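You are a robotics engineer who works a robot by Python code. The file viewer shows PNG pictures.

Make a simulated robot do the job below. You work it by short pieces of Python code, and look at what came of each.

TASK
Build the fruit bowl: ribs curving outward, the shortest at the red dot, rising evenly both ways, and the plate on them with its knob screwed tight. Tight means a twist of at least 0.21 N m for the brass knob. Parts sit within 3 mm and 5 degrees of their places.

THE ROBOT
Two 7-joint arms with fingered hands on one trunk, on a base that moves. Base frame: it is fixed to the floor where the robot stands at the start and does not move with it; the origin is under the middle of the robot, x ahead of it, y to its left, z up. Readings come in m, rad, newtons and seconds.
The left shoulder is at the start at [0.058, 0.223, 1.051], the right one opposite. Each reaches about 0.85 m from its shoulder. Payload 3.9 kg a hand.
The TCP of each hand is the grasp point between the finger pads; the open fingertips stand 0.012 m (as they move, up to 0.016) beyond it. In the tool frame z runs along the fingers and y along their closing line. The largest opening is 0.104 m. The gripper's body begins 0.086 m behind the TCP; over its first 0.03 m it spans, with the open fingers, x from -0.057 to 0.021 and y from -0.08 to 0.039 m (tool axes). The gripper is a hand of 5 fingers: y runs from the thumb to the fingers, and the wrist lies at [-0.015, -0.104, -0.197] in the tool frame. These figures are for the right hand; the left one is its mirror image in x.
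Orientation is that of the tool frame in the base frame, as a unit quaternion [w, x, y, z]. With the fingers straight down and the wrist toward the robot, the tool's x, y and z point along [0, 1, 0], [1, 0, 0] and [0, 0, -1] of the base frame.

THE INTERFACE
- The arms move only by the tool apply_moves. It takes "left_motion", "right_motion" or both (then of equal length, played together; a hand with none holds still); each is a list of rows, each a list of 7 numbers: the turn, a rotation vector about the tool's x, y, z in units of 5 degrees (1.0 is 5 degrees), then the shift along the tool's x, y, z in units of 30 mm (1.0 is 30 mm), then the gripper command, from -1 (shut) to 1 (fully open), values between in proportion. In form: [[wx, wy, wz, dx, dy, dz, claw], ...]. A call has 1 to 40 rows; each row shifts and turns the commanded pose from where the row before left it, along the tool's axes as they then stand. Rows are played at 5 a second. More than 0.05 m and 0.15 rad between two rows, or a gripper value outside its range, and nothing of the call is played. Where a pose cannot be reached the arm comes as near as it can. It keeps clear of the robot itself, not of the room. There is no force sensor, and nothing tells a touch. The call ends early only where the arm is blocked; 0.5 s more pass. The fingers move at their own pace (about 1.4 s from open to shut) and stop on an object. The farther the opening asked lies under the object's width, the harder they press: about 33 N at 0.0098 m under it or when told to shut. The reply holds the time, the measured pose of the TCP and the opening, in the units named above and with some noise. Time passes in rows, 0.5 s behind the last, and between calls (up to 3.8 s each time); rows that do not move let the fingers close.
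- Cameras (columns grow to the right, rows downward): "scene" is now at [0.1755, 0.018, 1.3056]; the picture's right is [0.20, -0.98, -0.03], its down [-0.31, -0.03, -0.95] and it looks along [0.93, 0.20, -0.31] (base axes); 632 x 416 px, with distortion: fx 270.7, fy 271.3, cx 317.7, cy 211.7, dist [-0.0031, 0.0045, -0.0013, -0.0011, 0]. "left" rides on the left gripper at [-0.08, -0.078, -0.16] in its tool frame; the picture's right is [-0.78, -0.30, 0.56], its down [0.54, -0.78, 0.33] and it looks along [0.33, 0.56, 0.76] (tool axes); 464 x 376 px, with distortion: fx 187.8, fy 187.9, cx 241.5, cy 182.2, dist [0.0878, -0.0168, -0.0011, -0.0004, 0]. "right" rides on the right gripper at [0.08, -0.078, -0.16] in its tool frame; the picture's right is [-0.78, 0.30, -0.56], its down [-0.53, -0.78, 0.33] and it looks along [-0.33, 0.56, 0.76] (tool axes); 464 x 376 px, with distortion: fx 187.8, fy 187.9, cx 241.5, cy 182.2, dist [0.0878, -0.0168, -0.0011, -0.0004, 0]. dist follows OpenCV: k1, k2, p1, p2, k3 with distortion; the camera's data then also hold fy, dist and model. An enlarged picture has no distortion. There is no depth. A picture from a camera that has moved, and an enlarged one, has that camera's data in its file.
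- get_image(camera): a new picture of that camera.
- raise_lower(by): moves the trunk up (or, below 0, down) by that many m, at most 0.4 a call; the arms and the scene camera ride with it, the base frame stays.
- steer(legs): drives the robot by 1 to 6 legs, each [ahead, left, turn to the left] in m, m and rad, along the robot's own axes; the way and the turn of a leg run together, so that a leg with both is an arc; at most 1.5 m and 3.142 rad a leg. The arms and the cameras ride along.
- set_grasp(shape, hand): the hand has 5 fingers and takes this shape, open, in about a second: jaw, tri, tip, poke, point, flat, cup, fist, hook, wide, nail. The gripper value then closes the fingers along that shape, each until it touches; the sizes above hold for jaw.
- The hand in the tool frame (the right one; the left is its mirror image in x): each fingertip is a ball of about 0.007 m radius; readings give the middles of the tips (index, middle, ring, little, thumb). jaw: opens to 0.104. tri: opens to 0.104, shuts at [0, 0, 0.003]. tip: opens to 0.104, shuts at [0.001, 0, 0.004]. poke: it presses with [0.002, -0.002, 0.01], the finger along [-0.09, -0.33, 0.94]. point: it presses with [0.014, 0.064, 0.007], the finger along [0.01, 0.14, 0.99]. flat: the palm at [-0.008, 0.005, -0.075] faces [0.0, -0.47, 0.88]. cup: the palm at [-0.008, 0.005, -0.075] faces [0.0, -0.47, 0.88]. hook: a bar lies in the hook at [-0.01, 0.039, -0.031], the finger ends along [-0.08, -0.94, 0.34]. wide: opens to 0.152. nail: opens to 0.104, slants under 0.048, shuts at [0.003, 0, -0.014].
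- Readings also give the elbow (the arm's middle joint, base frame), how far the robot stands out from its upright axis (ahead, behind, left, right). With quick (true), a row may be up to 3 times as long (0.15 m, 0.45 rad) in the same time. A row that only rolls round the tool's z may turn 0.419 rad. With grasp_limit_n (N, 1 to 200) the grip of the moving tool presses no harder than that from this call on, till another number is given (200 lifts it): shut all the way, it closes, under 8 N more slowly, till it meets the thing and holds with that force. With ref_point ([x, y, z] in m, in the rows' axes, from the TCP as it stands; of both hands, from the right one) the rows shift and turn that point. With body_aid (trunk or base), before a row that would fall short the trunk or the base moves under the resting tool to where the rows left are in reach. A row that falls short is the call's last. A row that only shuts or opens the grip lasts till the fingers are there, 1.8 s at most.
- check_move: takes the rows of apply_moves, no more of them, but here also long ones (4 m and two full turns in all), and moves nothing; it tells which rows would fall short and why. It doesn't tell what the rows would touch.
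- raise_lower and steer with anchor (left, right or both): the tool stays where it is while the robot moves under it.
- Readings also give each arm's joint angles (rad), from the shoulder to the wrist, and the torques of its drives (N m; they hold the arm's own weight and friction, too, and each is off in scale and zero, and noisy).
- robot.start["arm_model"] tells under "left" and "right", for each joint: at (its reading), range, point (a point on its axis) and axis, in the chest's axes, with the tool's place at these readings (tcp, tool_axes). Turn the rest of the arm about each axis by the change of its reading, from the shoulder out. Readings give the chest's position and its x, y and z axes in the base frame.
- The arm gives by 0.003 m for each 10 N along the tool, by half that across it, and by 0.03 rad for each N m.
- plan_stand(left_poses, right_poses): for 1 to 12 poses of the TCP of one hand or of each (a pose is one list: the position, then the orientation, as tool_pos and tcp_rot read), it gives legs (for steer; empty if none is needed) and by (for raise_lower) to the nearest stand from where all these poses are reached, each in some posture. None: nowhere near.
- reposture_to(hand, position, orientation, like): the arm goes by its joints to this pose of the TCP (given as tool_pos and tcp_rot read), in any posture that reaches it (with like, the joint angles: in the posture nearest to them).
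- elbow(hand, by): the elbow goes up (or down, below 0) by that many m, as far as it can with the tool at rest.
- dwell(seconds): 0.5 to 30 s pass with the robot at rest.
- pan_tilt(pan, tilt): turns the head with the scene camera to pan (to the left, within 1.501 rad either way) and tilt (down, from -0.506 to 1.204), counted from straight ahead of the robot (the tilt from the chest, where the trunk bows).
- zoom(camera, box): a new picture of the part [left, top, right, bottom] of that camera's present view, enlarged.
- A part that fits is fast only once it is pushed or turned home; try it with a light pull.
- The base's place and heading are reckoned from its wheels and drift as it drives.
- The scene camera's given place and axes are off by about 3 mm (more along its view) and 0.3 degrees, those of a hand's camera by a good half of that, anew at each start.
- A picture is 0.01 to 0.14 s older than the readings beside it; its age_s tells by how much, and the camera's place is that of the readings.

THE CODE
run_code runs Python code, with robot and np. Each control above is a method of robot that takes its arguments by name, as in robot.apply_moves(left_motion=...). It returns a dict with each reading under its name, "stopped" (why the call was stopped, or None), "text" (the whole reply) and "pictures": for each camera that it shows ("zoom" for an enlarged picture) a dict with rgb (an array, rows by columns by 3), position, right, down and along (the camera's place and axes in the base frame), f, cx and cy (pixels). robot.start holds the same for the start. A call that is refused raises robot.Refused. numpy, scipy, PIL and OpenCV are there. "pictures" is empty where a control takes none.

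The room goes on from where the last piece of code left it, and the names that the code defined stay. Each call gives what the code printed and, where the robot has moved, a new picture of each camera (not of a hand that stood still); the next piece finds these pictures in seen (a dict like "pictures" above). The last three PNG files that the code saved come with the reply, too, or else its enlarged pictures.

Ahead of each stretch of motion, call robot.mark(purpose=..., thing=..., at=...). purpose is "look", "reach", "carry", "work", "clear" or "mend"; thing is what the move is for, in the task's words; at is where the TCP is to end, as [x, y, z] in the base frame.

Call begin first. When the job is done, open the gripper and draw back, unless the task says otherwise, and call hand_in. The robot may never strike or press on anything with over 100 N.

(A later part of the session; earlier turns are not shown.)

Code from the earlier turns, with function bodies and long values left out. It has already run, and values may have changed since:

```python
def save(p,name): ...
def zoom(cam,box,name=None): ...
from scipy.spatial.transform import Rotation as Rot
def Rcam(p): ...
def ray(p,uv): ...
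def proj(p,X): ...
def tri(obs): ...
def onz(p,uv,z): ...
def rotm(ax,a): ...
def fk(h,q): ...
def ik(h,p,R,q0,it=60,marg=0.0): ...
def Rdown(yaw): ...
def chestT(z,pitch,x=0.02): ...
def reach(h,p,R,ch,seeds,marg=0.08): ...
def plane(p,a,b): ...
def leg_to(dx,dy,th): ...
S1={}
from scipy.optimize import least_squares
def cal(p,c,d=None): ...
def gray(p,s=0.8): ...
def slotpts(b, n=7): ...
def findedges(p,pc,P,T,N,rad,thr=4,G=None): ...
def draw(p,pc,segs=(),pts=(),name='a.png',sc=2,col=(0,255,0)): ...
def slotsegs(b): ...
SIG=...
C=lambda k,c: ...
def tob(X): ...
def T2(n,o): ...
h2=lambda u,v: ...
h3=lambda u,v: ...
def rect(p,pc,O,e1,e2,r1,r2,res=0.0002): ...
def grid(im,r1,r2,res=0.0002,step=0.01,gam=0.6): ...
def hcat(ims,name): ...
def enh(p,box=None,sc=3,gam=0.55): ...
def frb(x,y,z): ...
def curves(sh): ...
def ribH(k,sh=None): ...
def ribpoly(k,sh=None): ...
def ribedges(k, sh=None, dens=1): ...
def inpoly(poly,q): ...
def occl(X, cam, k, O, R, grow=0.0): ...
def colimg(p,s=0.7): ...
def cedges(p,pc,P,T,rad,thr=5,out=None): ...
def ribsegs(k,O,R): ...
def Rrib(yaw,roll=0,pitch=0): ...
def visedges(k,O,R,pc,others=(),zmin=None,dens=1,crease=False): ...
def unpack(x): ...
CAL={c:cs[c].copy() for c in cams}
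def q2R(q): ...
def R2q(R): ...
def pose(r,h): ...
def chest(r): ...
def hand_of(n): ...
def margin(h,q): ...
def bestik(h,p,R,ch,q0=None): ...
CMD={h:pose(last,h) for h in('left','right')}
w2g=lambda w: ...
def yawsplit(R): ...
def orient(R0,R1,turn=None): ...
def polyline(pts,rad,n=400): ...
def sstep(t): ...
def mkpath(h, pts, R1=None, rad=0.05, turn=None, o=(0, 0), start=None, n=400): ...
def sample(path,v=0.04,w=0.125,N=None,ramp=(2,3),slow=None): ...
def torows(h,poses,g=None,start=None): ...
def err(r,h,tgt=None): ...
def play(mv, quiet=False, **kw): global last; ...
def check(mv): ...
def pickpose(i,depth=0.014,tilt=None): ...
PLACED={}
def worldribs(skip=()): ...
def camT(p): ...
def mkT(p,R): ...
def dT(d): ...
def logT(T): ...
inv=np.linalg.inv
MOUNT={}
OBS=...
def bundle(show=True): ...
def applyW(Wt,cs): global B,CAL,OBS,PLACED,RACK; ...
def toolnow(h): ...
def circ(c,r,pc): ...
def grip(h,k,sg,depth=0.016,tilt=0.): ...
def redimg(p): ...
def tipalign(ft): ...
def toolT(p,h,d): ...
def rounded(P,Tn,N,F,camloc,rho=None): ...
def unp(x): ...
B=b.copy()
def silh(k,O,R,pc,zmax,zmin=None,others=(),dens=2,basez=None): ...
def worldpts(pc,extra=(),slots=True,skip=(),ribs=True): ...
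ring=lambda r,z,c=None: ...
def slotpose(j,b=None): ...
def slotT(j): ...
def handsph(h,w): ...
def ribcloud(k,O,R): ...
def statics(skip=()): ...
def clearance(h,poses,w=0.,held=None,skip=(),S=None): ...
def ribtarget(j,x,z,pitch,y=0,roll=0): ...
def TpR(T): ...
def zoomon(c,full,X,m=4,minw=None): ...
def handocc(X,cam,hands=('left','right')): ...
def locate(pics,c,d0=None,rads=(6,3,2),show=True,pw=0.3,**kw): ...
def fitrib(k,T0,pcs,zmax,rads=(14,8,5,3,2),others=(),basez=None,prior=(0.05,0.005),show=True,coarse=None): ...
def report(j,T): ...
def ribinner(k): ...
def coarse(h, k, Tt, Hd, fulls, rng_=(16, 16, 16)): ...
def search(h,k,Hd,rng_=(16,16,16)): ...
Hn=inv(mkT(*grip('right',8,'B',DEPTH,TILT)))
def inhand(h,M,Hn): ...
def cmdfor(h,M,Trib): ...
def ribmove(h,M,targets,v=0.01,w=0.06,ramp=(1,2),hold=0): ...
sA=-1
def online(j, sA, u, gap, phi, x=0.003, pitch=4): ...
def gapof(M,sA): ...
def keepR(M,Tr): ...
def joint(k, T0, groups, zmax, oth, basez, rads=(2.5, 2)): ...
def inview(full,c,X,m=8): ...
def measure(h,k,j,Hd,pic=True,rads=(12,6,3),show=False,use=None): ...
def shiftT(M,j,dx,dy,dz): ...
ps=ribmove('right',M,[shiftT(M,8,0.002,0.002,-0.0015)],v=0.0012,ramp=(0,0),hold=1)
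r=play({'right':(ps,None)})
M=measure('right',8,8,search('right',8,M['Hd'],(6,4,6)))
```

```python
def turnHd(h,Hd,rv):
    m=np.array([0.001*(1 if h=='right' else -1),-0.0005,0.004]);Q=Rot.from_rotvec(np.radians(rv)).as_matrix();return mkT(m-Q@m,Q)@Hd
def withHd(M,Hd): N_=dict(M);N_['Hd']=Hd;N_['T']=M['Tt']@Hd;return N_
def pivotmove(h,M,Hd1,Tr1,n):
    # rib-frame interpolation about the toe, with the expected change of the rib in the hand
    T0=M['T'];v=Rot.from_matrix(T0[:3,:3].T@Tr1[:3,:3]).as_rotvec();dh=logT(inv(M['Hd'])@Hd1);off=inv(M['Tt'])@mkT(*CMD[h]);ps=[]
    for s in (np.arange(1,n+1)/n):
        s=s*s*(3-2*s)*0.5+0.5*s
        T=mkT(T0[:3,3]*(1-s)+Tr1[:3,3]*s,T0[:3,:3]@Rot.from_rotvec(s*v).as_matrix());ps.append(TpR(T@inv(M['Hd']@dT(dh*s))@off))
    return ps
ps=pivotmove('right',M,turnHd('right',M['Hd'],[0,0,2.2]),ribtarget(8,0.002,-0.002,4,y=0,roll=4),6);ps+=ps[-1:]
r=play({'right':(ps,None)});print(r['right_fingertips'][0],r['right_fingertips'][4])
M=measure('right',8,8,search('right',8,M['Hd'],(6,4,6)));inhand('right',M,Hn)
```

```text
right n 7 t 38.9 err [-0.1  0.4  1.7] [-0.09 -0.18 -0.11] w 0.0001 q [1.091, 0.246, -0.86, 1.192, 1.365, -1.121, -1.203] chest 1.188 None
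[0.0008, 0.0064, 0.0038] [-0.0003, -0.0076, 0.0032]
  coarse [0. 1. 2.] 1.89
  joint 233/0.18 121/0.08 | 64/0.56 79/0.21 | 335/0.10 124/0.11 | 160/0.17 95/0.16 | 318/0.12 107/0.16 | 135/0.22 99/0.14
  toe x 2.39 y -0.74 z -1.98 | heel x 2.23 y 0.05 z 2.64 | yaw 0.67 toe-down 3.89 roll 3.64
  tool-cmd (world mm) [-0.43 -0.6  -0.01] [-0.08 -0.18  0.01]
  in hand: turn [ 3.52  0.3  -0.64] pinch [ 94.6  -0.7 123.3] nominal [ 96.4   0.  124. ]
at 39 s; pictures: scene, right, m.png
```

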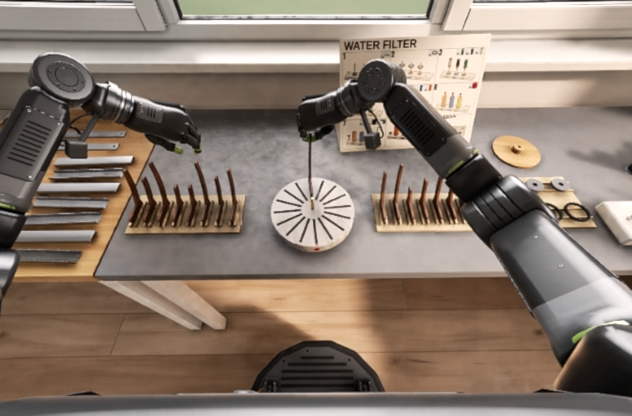

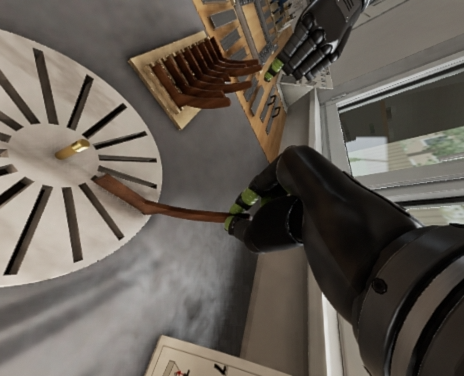

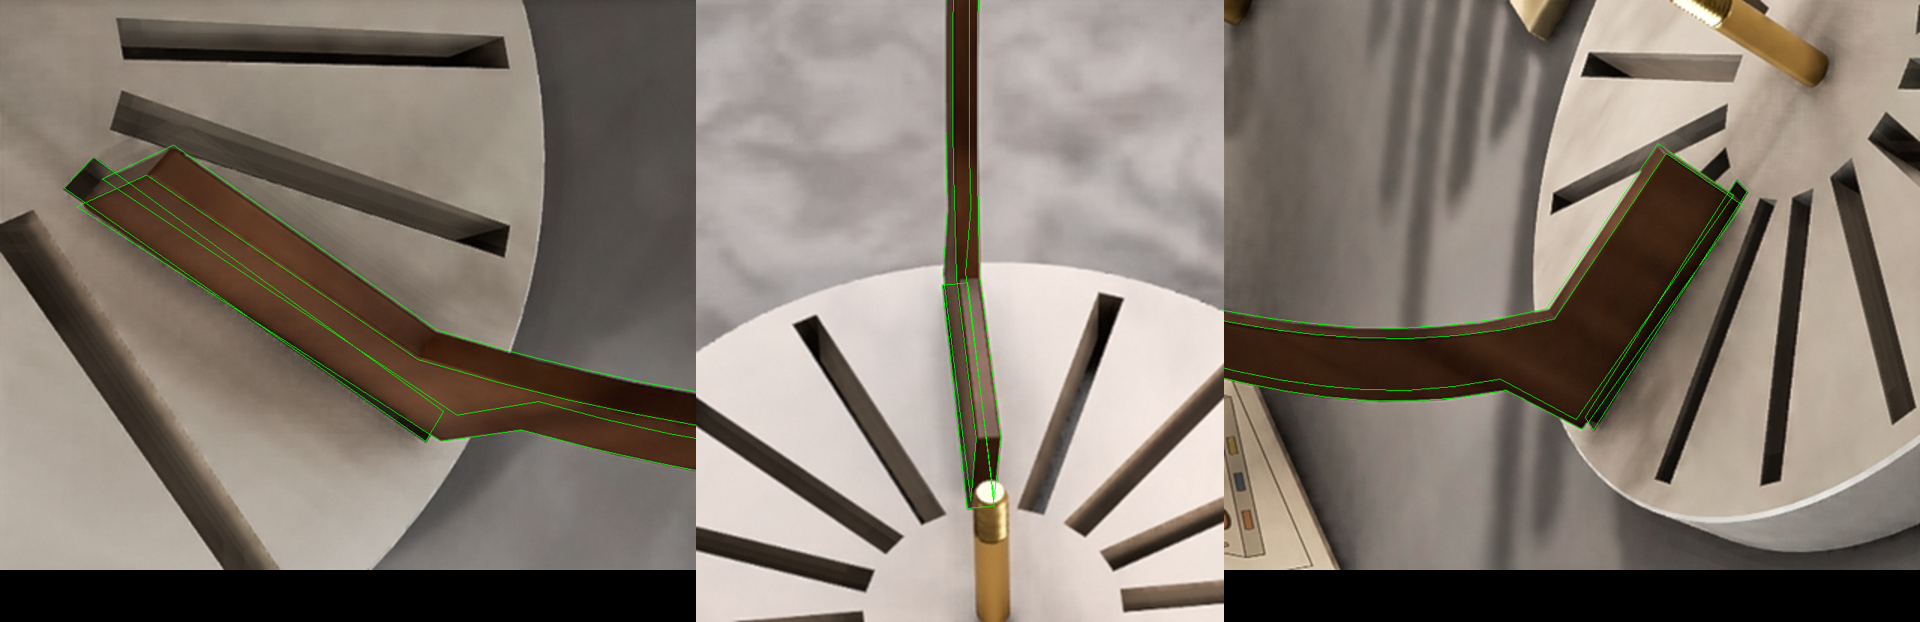

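```python
ps=ribmove('right',M,[ribtarget(8,-0.0003,-0.0045,2.5,y=0.001,roll=0),ribtarget(8,0.0,-0.012,0,y=0.001)],v=0.003,w=0.03,ramp=(0,0),hold=1)
r=play({'right':(ps,None)});print(r['right_fingertips'][0],r['right_fingertips'][4])
M=measure('right',8,8,search('right',8,M['Hd'],(6,6,6)));inhand('right',M,Hn)
```

```text
right n 10 t 41.2 err [ 2.1  1.8 11.4] [ 0.23 -0.76  0.07] w 0.0001 q [1.148, 0.171, -0.892, 1.063, 1.344, -1.161, -1.187] chest 1.1888 None
[0.0013, 0.007, 0.0038] [-0.0005, -0.0081, 0.0019]
  coarse [ 1.  1. -1.] 1.87
  joint 224/0.16 108/0.10 | 60/0.51 68/0.17 | 339/0.08 109/0.10 | 171/0.17 83/0.09 | 319/0.13 100/0.16 | 136/0.23 96/0.17
  toe x 2.91 y -1.68 z -0.13 | heel x 2.90 y -0.15 z -0.25 | yaw 1.29 toe-down -0.10 roll -1.05
  tool-cmd (world mm) [1.57 0.06 9.58] [ 0.23 -0.73 -0.01]
  in hand: turn [ 4.42  0.93 -2.37] pinch [ 93.1  -1.3 121.6] nominal [ 96.4   0.  124. ]
at 41 s; pictures: scene, right, m.png
```

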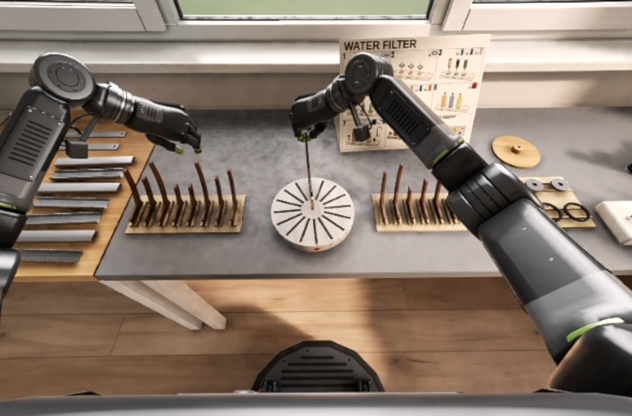

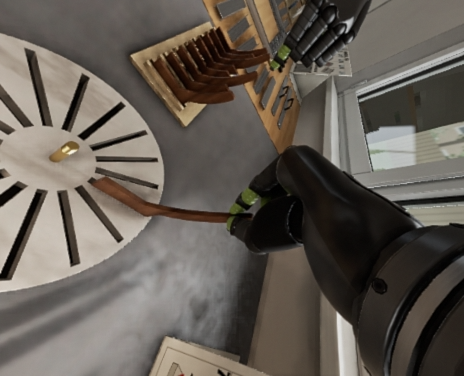

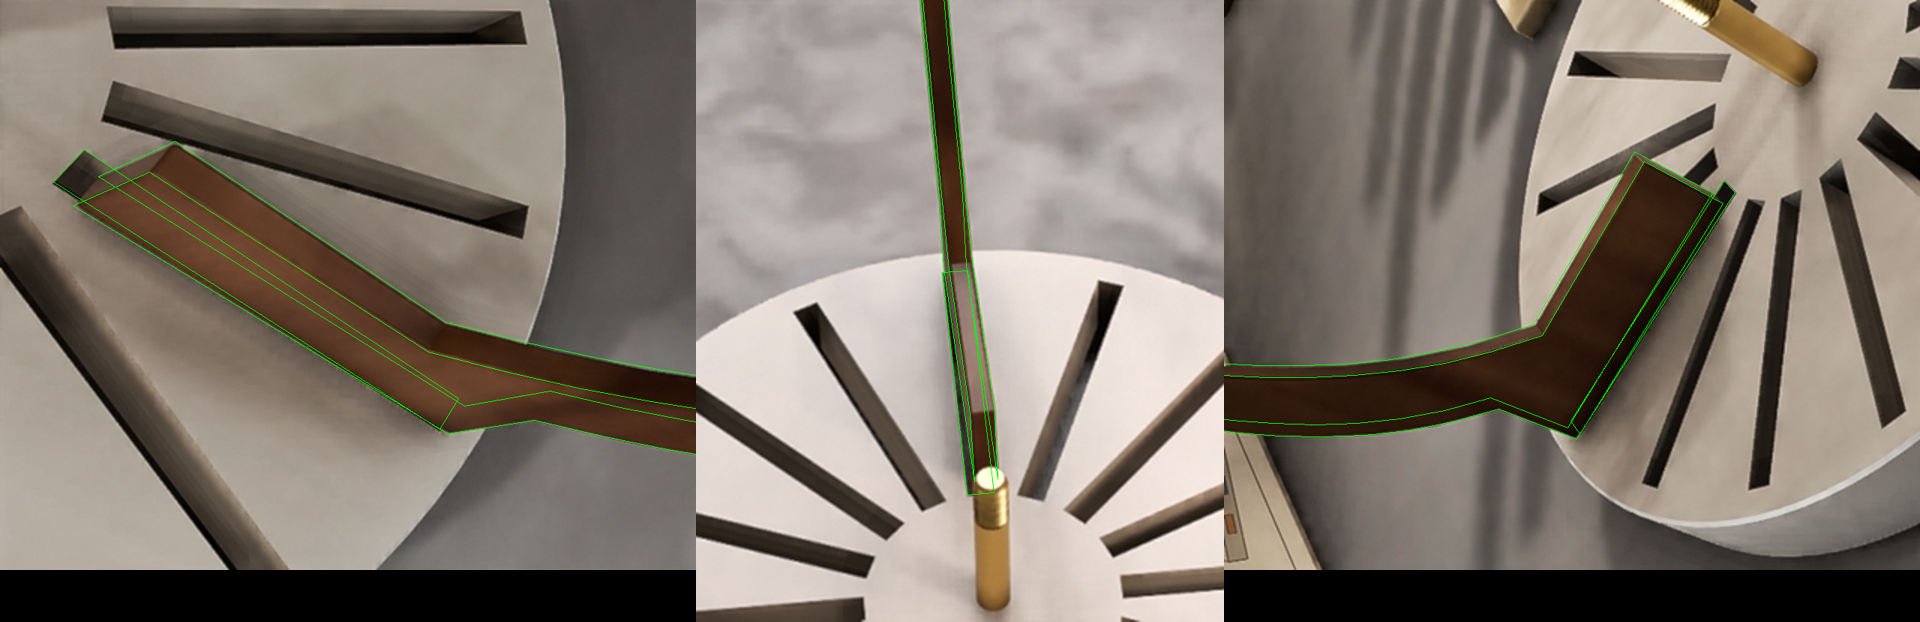

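```python
robot.mark(purpose="mend",thing="tallest rib",at=[float(v) for v in CMD['right'][0]+[0,0,0.014]])
Mp=M;p,R=CMD['right'];Rs=slotpose(8)[1]
# unload, then tip toe-down by 3 deg about the toe
Tc=mkT(p+[0,0,0.0115],R);toe=M['T'][:3,3];Q=Rs@rotm([0,1,0],-np.radians(3))@Rs.T;Tc2=mkT(toe-Q@toe,Q)@Tc;Tc2[2,3]-=0.0005
ps=sample(mkpath('right',[Tc[:3,3]],n=30),v=0.006,ramp=(0,0));ps+=sample(mkpath('right',[Tc2[:3,3]],Tc2[:3,:3],start=ps[-1],n=30),v=0.005,ramp=(0,0));ps+=ps[-1:]
r=play({'right':(ps,None)});print(r['right_fingertips'][0],r['right_fingertips'][4])
M=measure('right',8,8,search('right',8,M['Hd'],(6,6,6)));inhand('right',M,Hn)
```

```text
right n 5 t 42.4 err [ 0.  -1.3  0.7] [ 0.03  0.02 -0.11] w 0.0001 q [1.133, 0.222, -0.922, 1.173, 1.328, -1.129, -1.14] chest 1.1899 None
[0.0009, 0.0057, 0.0047] [0.0003, -0.008, 0.003]
  coarse [-1. -2.  2.] 1.85
  joint 236/0.17 118/0.12 | 64/0.64 78/0.16 | 333/0.09 119/0.10 | 158/0.18 91/0.12 | 322/0.13 107/0.16 | 137/0.22 101/0.15
  toe x 4.48 y -0.47 z -3.33 | heel x 4.26 y -0.21 z 2.03 | yaw 0.22 toe-down 4.52 roll 0.29
  tool-cmd (world mm) [ 0.19 -2.51 -0.06] [ 0.04 -0.06  0.01]
  in hand: turn [ 3.23 -1.36 -0.85] pinch [ 94.3  -1.2 122.6] nominal [ 96.4   0.  124. ]
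at 42 s; pictures: scene, right, m.png
```

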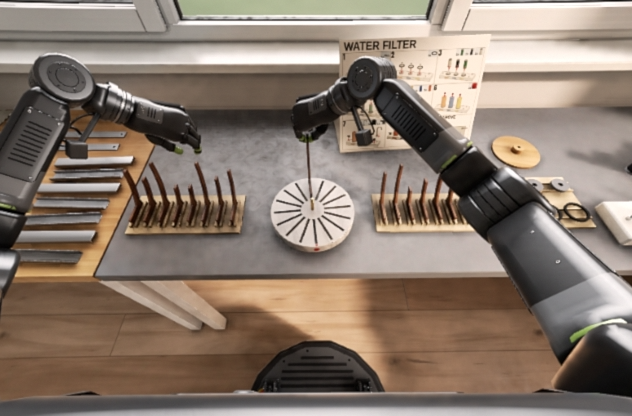

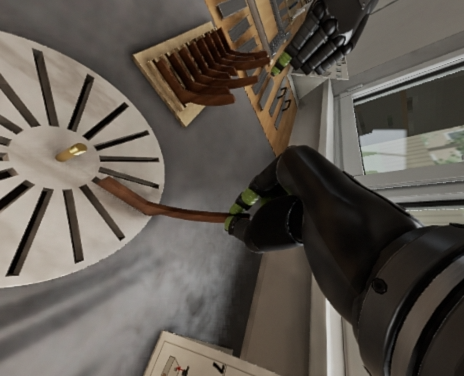

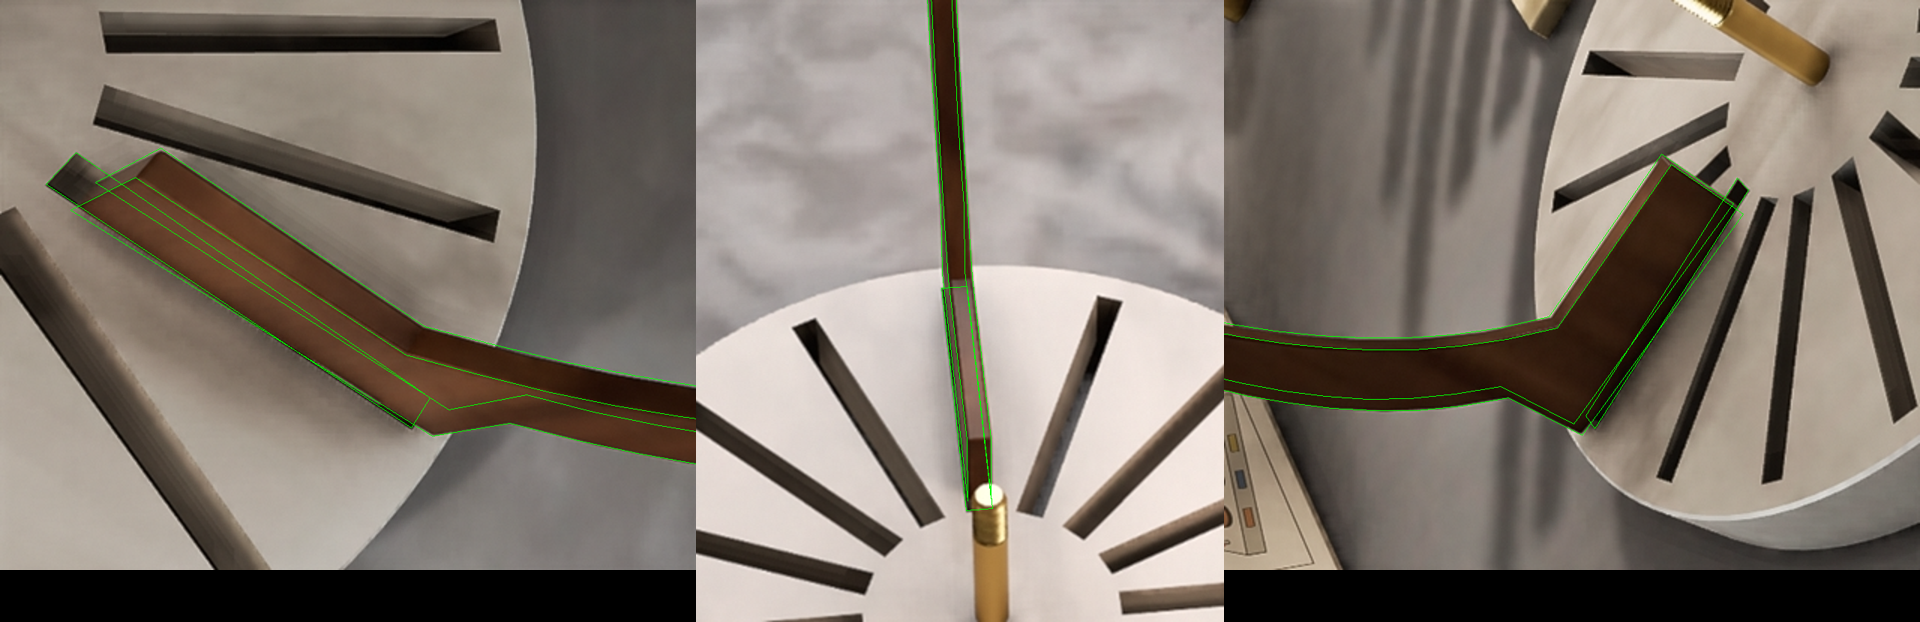

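```python
robot.mark(purpose="carry",thing="tallest rib",at=[float(v) for v in TpR(slotT(8)@inv(M['Hd']))[0]])
ps=ribmove('right',M,[shiftT(M,8,-0.0062,0.0005,0),shiftT(M,8,-0.0062,0.0005,-0.004)],v=0.003,ramp=(0,0),hold=1)
r=play({'right':(ps,None)})
M=measure('right',8,8,M['Hd']);inhand('right',M,Hn)
```

```text
right n 6 t 43.8 err [-0.4 -0.2  0.4] [0.01 0.02 0.  ] w 0.0001 q [1.115, 0.236, -0.925, 1.211, 1.318, -1.126, -1.117] chest 1.1899 None
  joint 245/0.17 108/0.11 | 62/0.54 66/0.17 | 332/0.08 109/0.08 | 177/0.17 77/0.12 | 316/0.11 101/0.12 | 139/0.21 97/0.13
  toe x -0.12 y -0.21 z -8.44 | heel x -0.44 y 0.35 z -1.85 | yaw 0.47 toe-down 5.56 roll -0.05
  tool-cmd (world mm) [-0.25 -1.5   0.11] [0.09 0.06 0.05]
  in hand: turn [ 3.48 -2.52 -1.21] pinch [ 94.4  -1.1 122.3] nominal [ 96.4   0.  124. ]
at 44 s; pictures: scene, right, m.png
```

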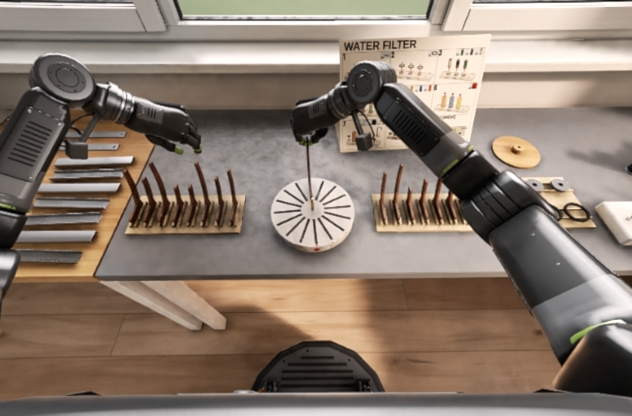

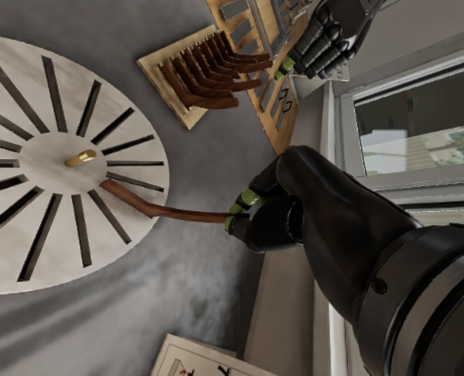

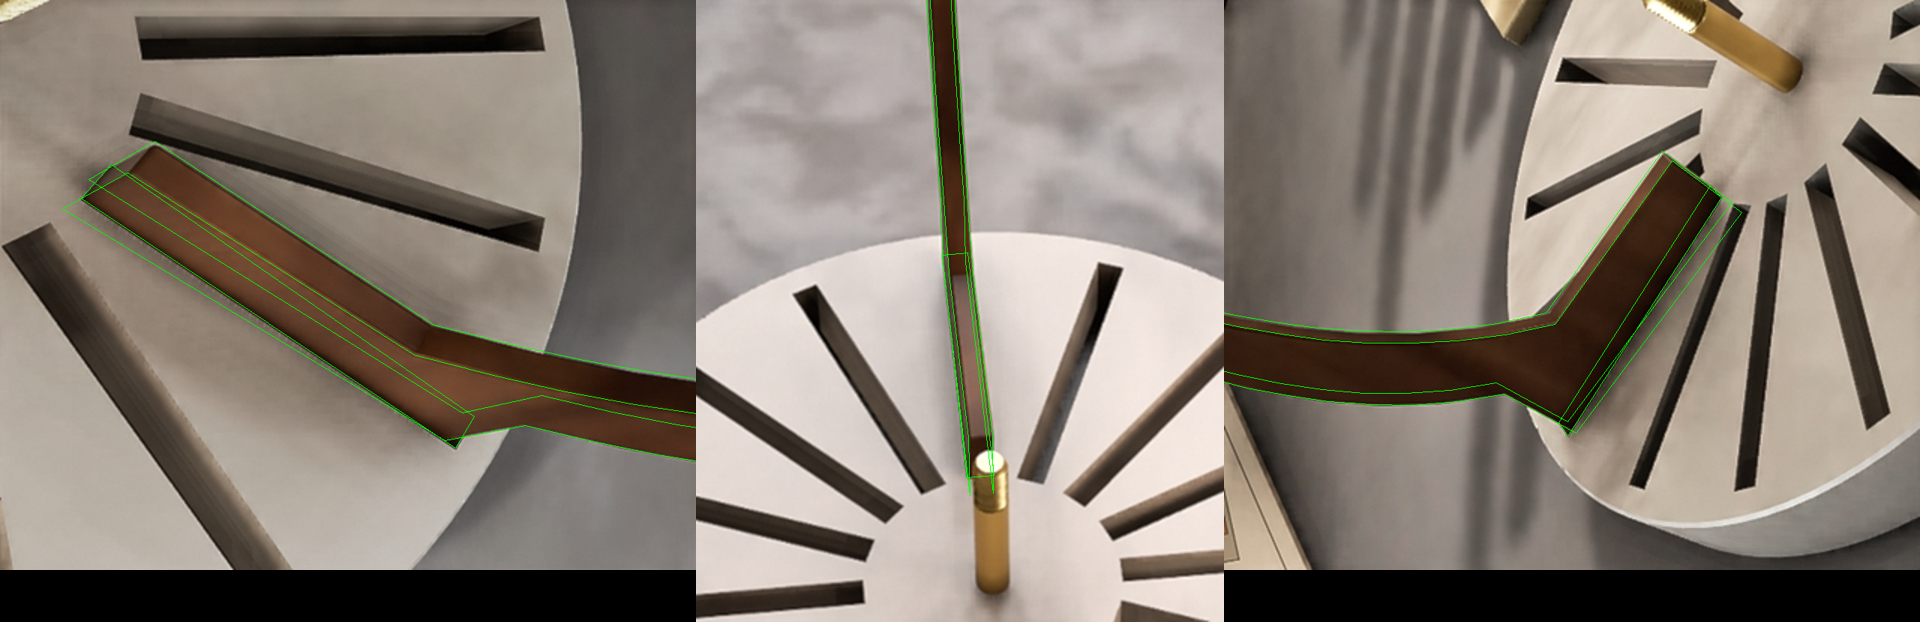

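```python
Mf=withHd(M,turnHd('right',M['Hd'],[0,1.0,0]))
ps=ribmove('right',Mf,[ribtarget(8,0,-0.011,0),ribtarget(8,0,-0.0262,0)],v=0.005,w=0.03,ramp=(0,1),hold=1)
r=play({'right':(ps,None)})
M=measure('right',8,8,Mf['Hd']);inhand('right',M,Hn)
```

```text
right n 9 t 45.7 err [0.3 1.7 8.9] [-0.06 -0.65  0.04] w 0.0001 q [1.138, 0.166, -0.916, 1.03, 1.36, -1.143, -1.196] chest 1.1908 None
  joint 235/0.16 90/0.07 | 54/0.85 50/0.14 | 349/0.07 89/0.10 | 206/0.19 64/0.07 | 330/0.11 90/0.12 | 155/0.19 82/0.10
  toe x -0.95 y -0.57 z -16.91 | heel x -0.96 y -0.33 z -18.11 | yaw 0.21 toe-down -1.02 roll -1.05
  tool-cmd (world mm) [0.2  0.08 7.07] [-0.01 -0.75  0.11]
  in hand: turn [ 4.47  0.32 -1.7 ] pinch [ 93.5  -1.5 121.7] nominal [ 96.4   0.  124. ]
at 46 s; pictures: scene, right, m.png
```

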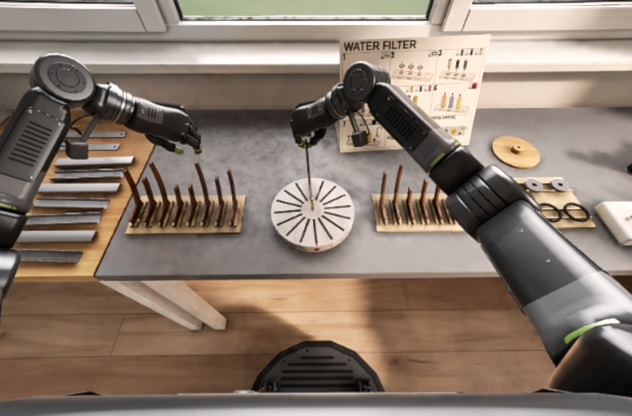

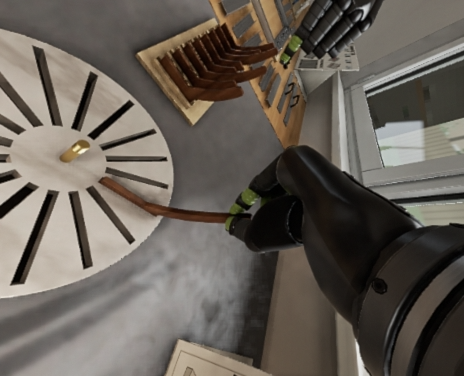

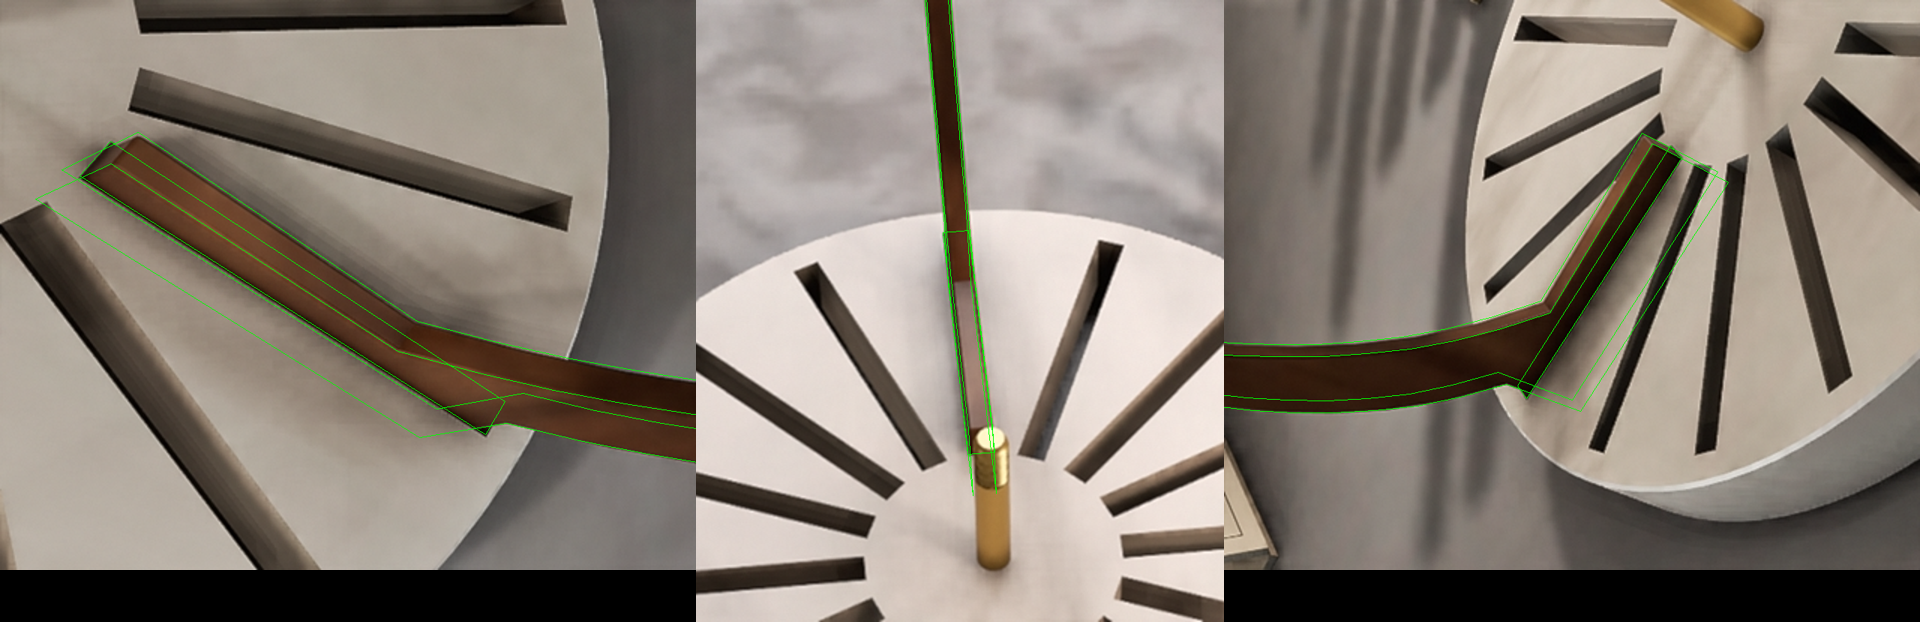

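```python
p=S1['Bl2'];d=locate([S1['Bl'],S1['Bl2']],'left',ribs=False);pc=cal(p,'left',d)
ims=[]
for dep in (0.018,0.026):
    b=B.copy();b[2]-=dep;q=dict(p);q['rgb']=(255*(p['rgb']/255.)**.55).astype(np.uint8)
    ims.append(draw(q,pc,slotsegs(b),name=None,sc=4).crop((900,0,1856,1000)))
hcat(ims,'z1.png')
p=S1['B3'];pc=cal(p,'scene',locate([S1['B'],S1['B3']],'scene',ribs=False));ims=[]
for dep in (0.018,0.026):
    b=B.copy();b[2]-=dep;q=dict(p);q['rgb']=(255*(p['rgb']/255.)**.55).astype(np.uint8)
    ims.append(draw(q,pc,slotsegs(b),name=None,sc=3).crop((500,250,1300,1100)))
hcat(ims,'z2.png')
```

```text
left n 453 med 0.10 [ 0.53 -0.02 -0.18] [0.2 3.9 2.6]
  scene n 544 med 0.11 [0.15 0.25 0.25] [-0.9 -0.3  5.4]
at 46 s; pictures: z1.png, z2.png
```

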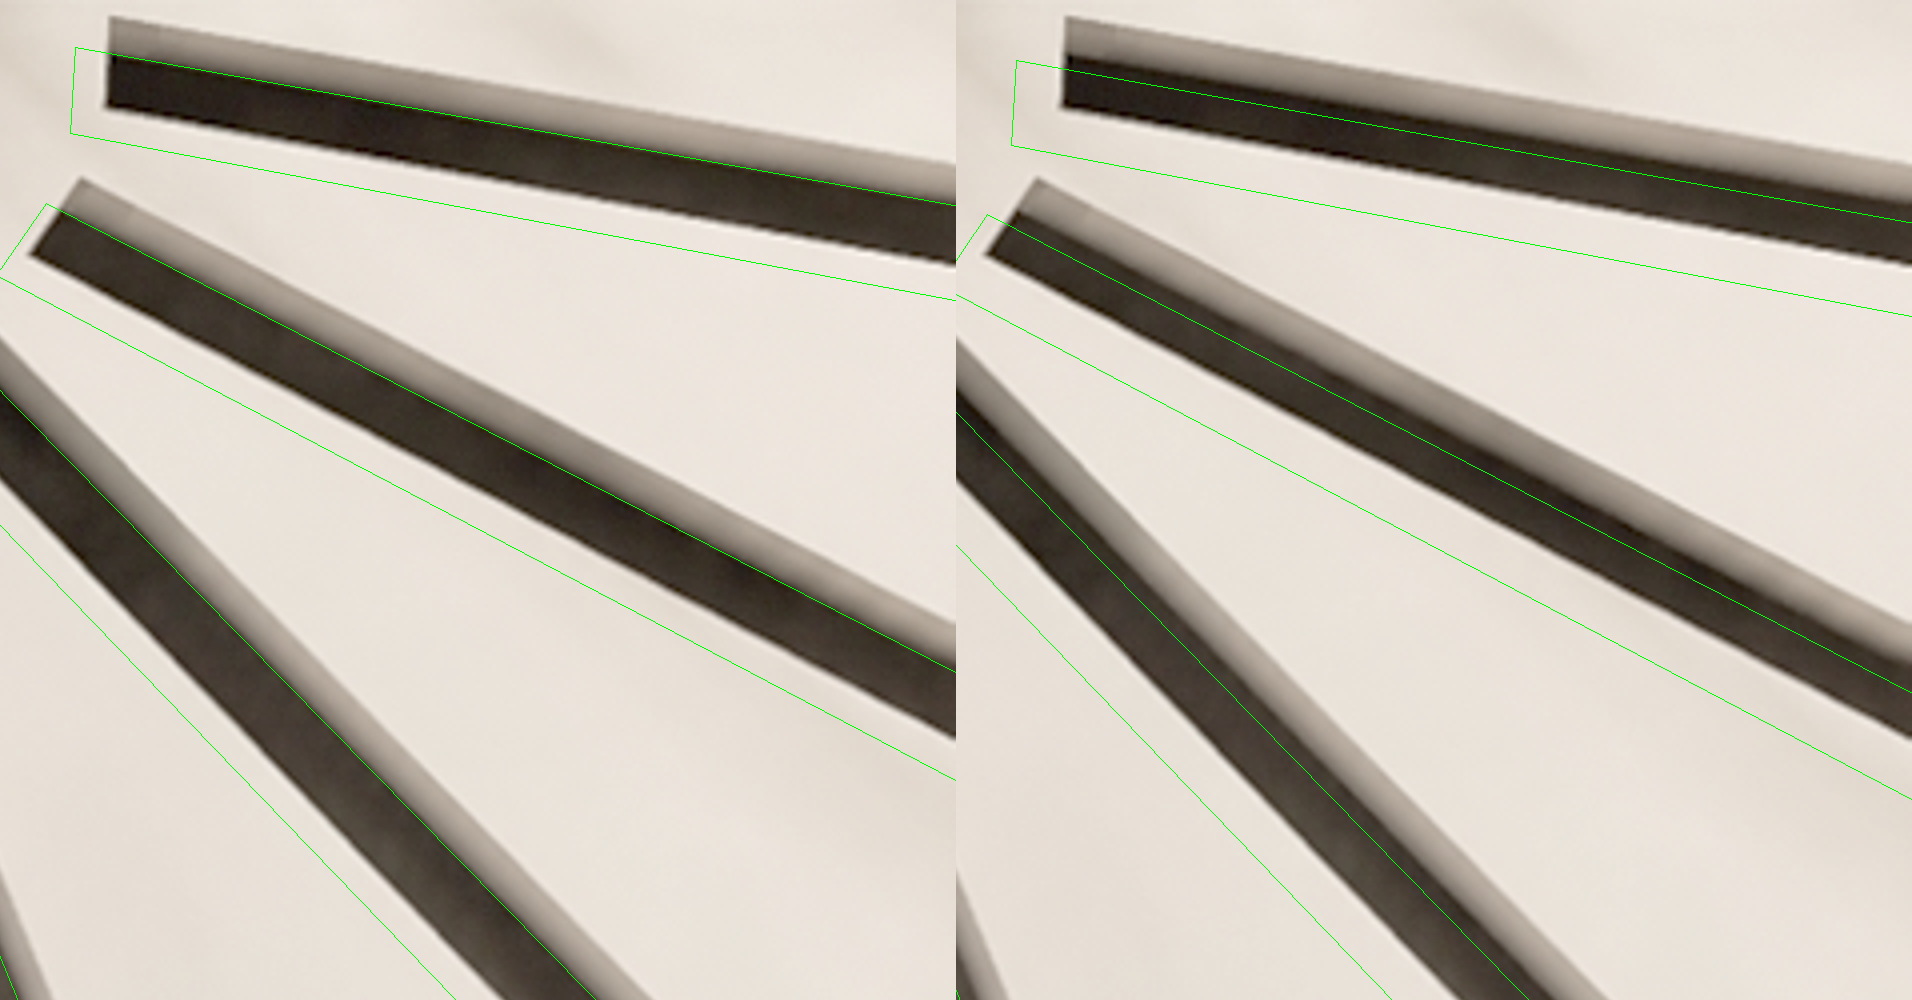

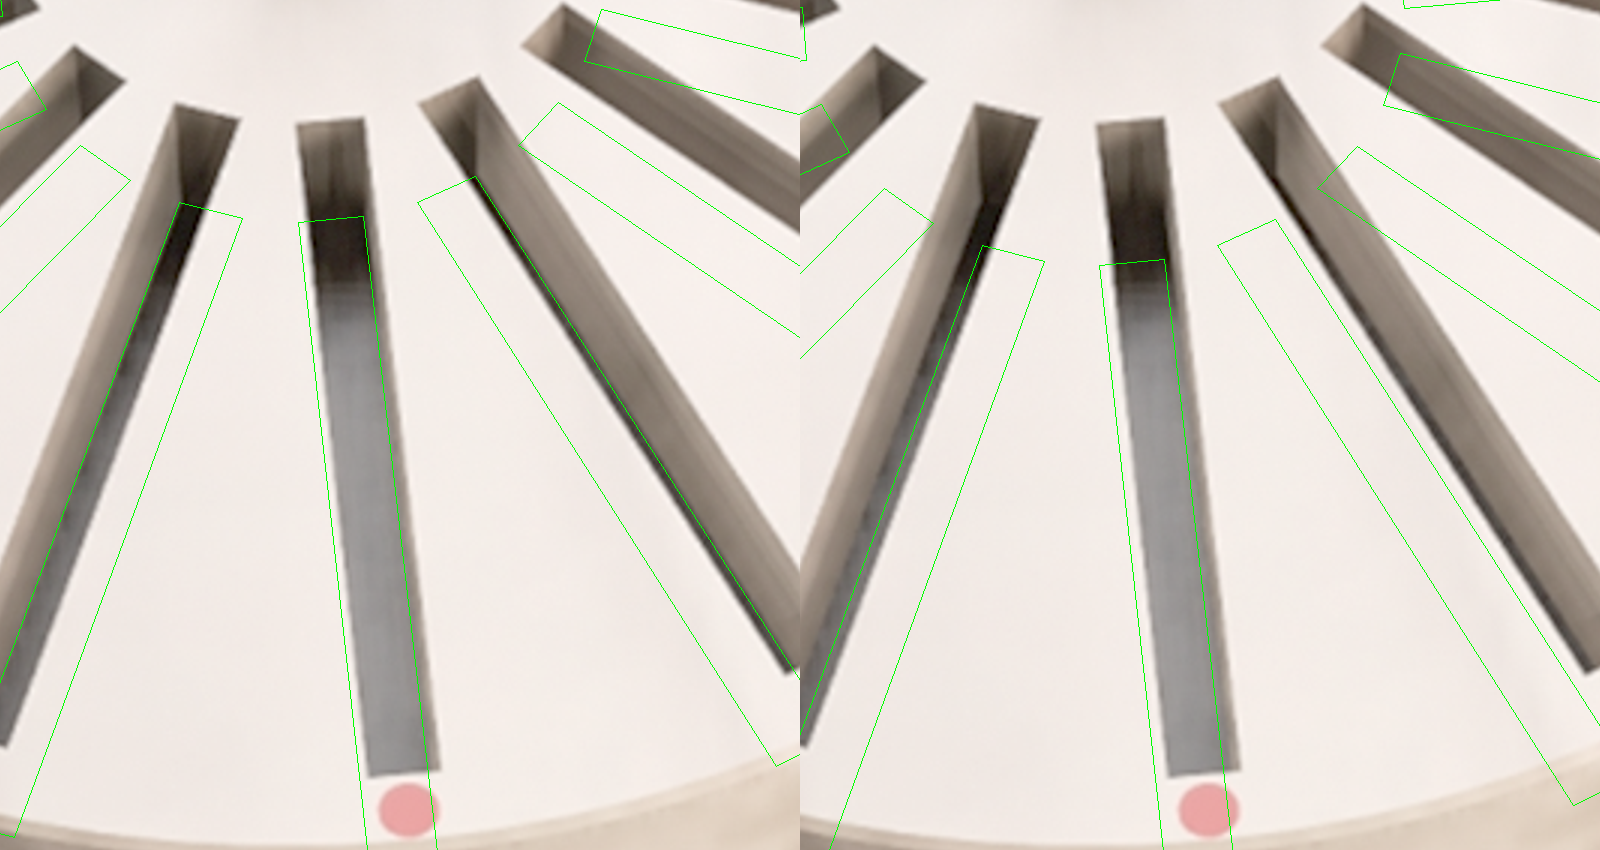

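```python
robot.mark(purpose="work",thing="tallest rib",at=[float(v) for v in CMD['right'][0]+[0,0,0.0105]])
ps=sample(mkpath('right',[CMD['right'][0]+[0,0,0.0105]],n=30),v=0.004,ramp=(0,0));ps+=ps[-1:]
r=play({'right':(ps,None)})
M=measure('right',8,8,Mf['Hd']);inhand('right',M,Hn)
```

```text
right n 4 t 46.9 err [ 0.5  0.2 -0.7] [ 0.01 -0.07 -0.05] w 0.0001 q [1.147, 0.162, -0.915, 1.025, 1.363, -1.159, -1.189] chest 1.1902 None
  joint 238/0.17 95/0.09 | 55/0.92 53/0.20 | 349/0.08 93/0.13 | 206/0.18 64/0.08 | 327/0.12 89/0.13 | 151/0.19 84/0.13
  toe x 0.46 y -0.05 z -16.55 | heel x 0.46 y 0.21 z -16.68 | yaw 0.22 toe-down -0.11 roll -0.38
  tool-cmd (world mm) [ 0.15 -0.71 -0.53] [ 0.06 -0.06  0.08]
  in hand: turn [ 3.75 -1.28 -1.52] pinch [ 94.   -1.4 122.7] nominal [ 96.4   0.  124. ]
at 47 s; pictures: scene, m.png
```

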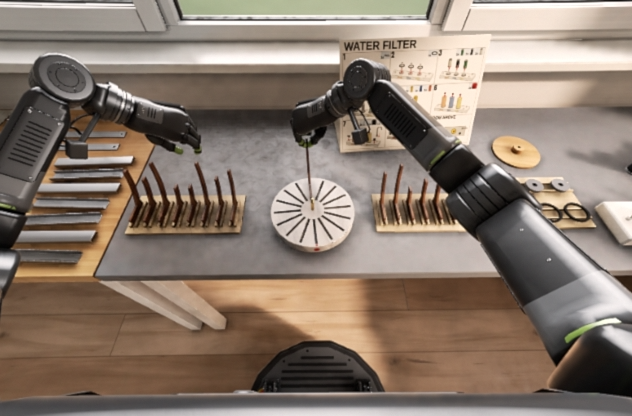

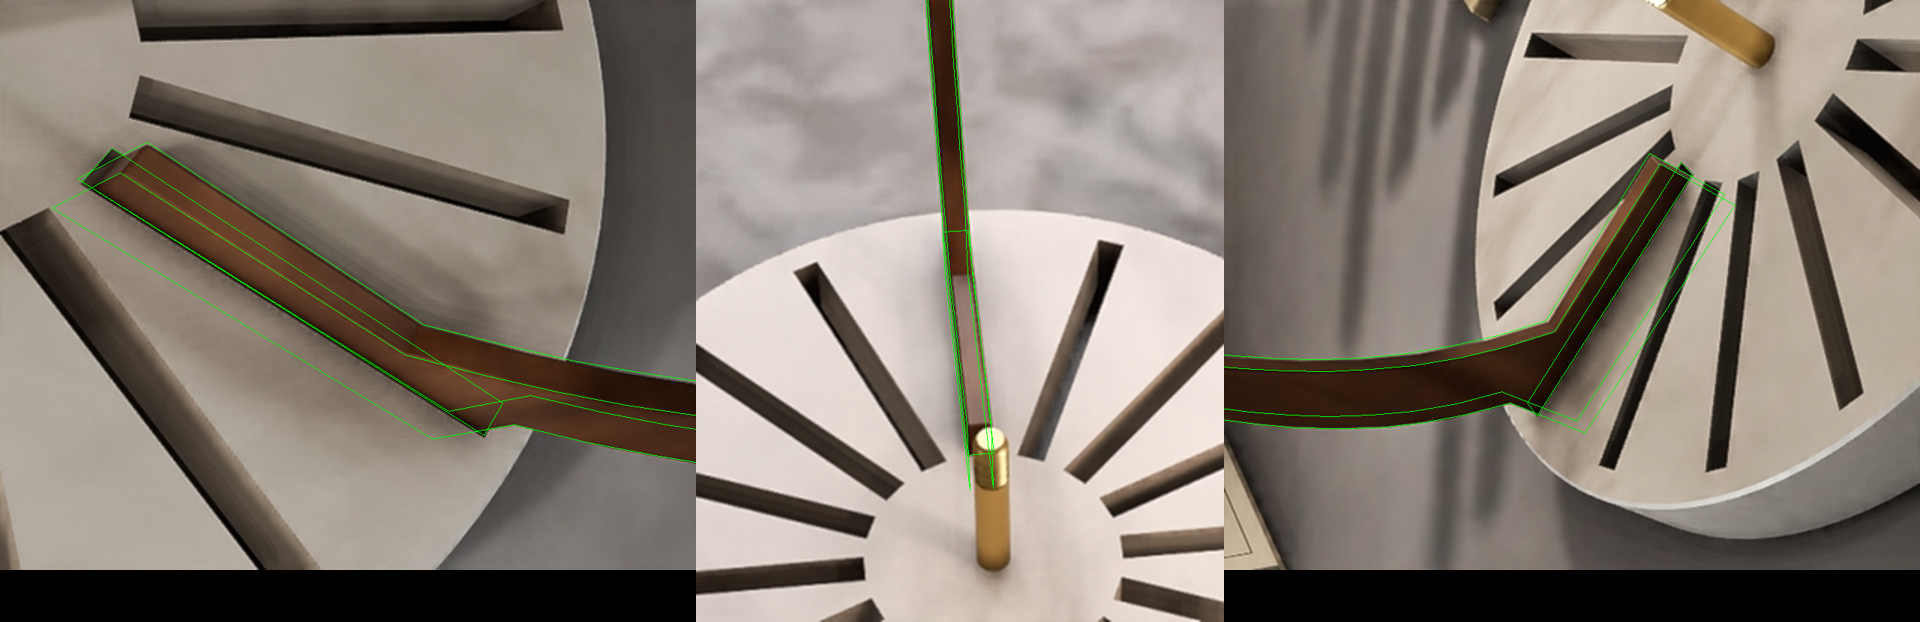

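```python
SEAT=-0.018
def seatT(j): return ribtarget(j,0,SEAT,0)
OPENW=0.022
def release(h,j,M,Tseat=None):
    # set down, open, and rise off the tip
    ps=ribmove(h,M,[seatT(j) if Tseat is None else Tseat],v=0.005,w=0.03,ramp=(0,1))
    play({h:(ps,None)})
    p,R=CMD[h];robot.mark(purpose="clear",thing="rib",at=[float(v) for v in p+[0,0,0.035]])
    r=play({h:([(p,R)],[w2g(OPENW)])});return r
r=release('right',8,M,shiftT(M,8,-0.0003,0,-0.0017));print(r['right_fingertips'][0],r['right_fingertips'][4])
PLACED[8]=TpR(seatT(8))
ps=sample(mkpath('right',[CMD['right'][0]+[0,0,0.035]],n=30),v=0.02,ramp=(1,1));print(clearance('right',ps,OPENW))
r=play({'right':(ps,None)})
def verify(j,pic=True):
    k=abs(j);T0=seatT(j);X=lambda P:T0[:3,3]+np.array(P)@T0[:3,:3].T;old=PLACED.pop(j,None)
    foot=X([[0,0,.018],[.07,0,.018],[0,0,.026],[.1,0,ribH(k)]]);whole=np.vstack([ring(.1,B[2])[::10],foot]);groups=[];ex=[(k,T0[:3,3],T0[:3,:3])];oth=[w[:3] for w in worldribs()]
    for c in ('scene','left','right'):
        fl=robot.get_image(camera=c)['pictures'][c]
        if inview(fl,c,foot).sum()<2 or inview(fl,c,whole).sum()<10: continue
        ps_=[zoomon(c,fl,whole[inview(fl,c,whole,-20)],2)];groups.append([c,ps_,locate(ps_,c,extra=ex,show=False)])
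    pcs=[(p,cal(p,c,d)) for c,ps_,d in groups for p in ps_]
    T=fitrib(k,T0,pcs,1,rads=(6,3),others=oth,basez=B[2]+0.001,show=False);T,ds=joint(k,T,groups,1,oth,B[2]+0.001);report(j,T);PLACED[j]=TpR(T)
    if pic: hcat([draw(p,pc,ribsegs(k,*TpR(T)),name=None,sc=1) for p,pc in pcs],'v.png')
verify(8)
Wt,cs=bundle(show=False);print(logT(inv(mkT(B[:3],np.eye(3)))@Wt@mkT(B[:3],np.eye(3))).round(4),{c:(np.degrees(v[:3]).round(2),(v[3:]*1000).round(1)) for c,v in cs.items()})
```

```text
right n 1 t 47.7 err [ 0.   0.8 -0.3] [-0.11 -0.19 -0.08] w 0.0001 q [1.141, 0.164, -0.915, 1.028, 1.361, -1.155, -1.189] chest 1.1903 None
right n 1 t 49.2 err [-0.1  0.7 -0.1] [ 0.01 -0.07 -0.05] w 0.0231 q [1.141, 0.164, -0.915, 1.028, 1.361, -1.155, -1.189] chest 1.1903 None
[0.0, 0.018, 0.0043] [0.0002, -0.0191, 0.0026]
(array([ 6,  8, 13]), array([], dtype=int64), 105)
right n 3 t 50.3 err [-2.2 -0.3  2. ] [ 0.01 -0.07 -0.05] w 0.0231 q [1.189, 0.178, -0.897, 1.073, 1.365, -1.21, -1.133] chest 1.1903 None
  joint 348/0.09 115/0.08 | 328/0.09 118/0.06 | 240/0.13 118/0.05
  toe x -0.28 y -0.11 z -18.02 | heel x -0.28 y 0.10 z -18.09 | yaw 0.18 toe-down -0.05 roll -0.05
[ 0.0002 -0.0001  0.0034 -0.0014  0.0004  0.0021] {'scene': (array([0.15, 0.14, 0.1 ]), array([ 0.4, -0.2,  2.5])), 'left': (array([ 0.15, -0.07, -0.06]), array([-0.2,  0. , -0.1])), 'right': (array([ 0.08, -0.03, -0.06]), array([0.7, 1.2, 0.4]))}
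at 50 s; pictures: scene, right, v.png
```

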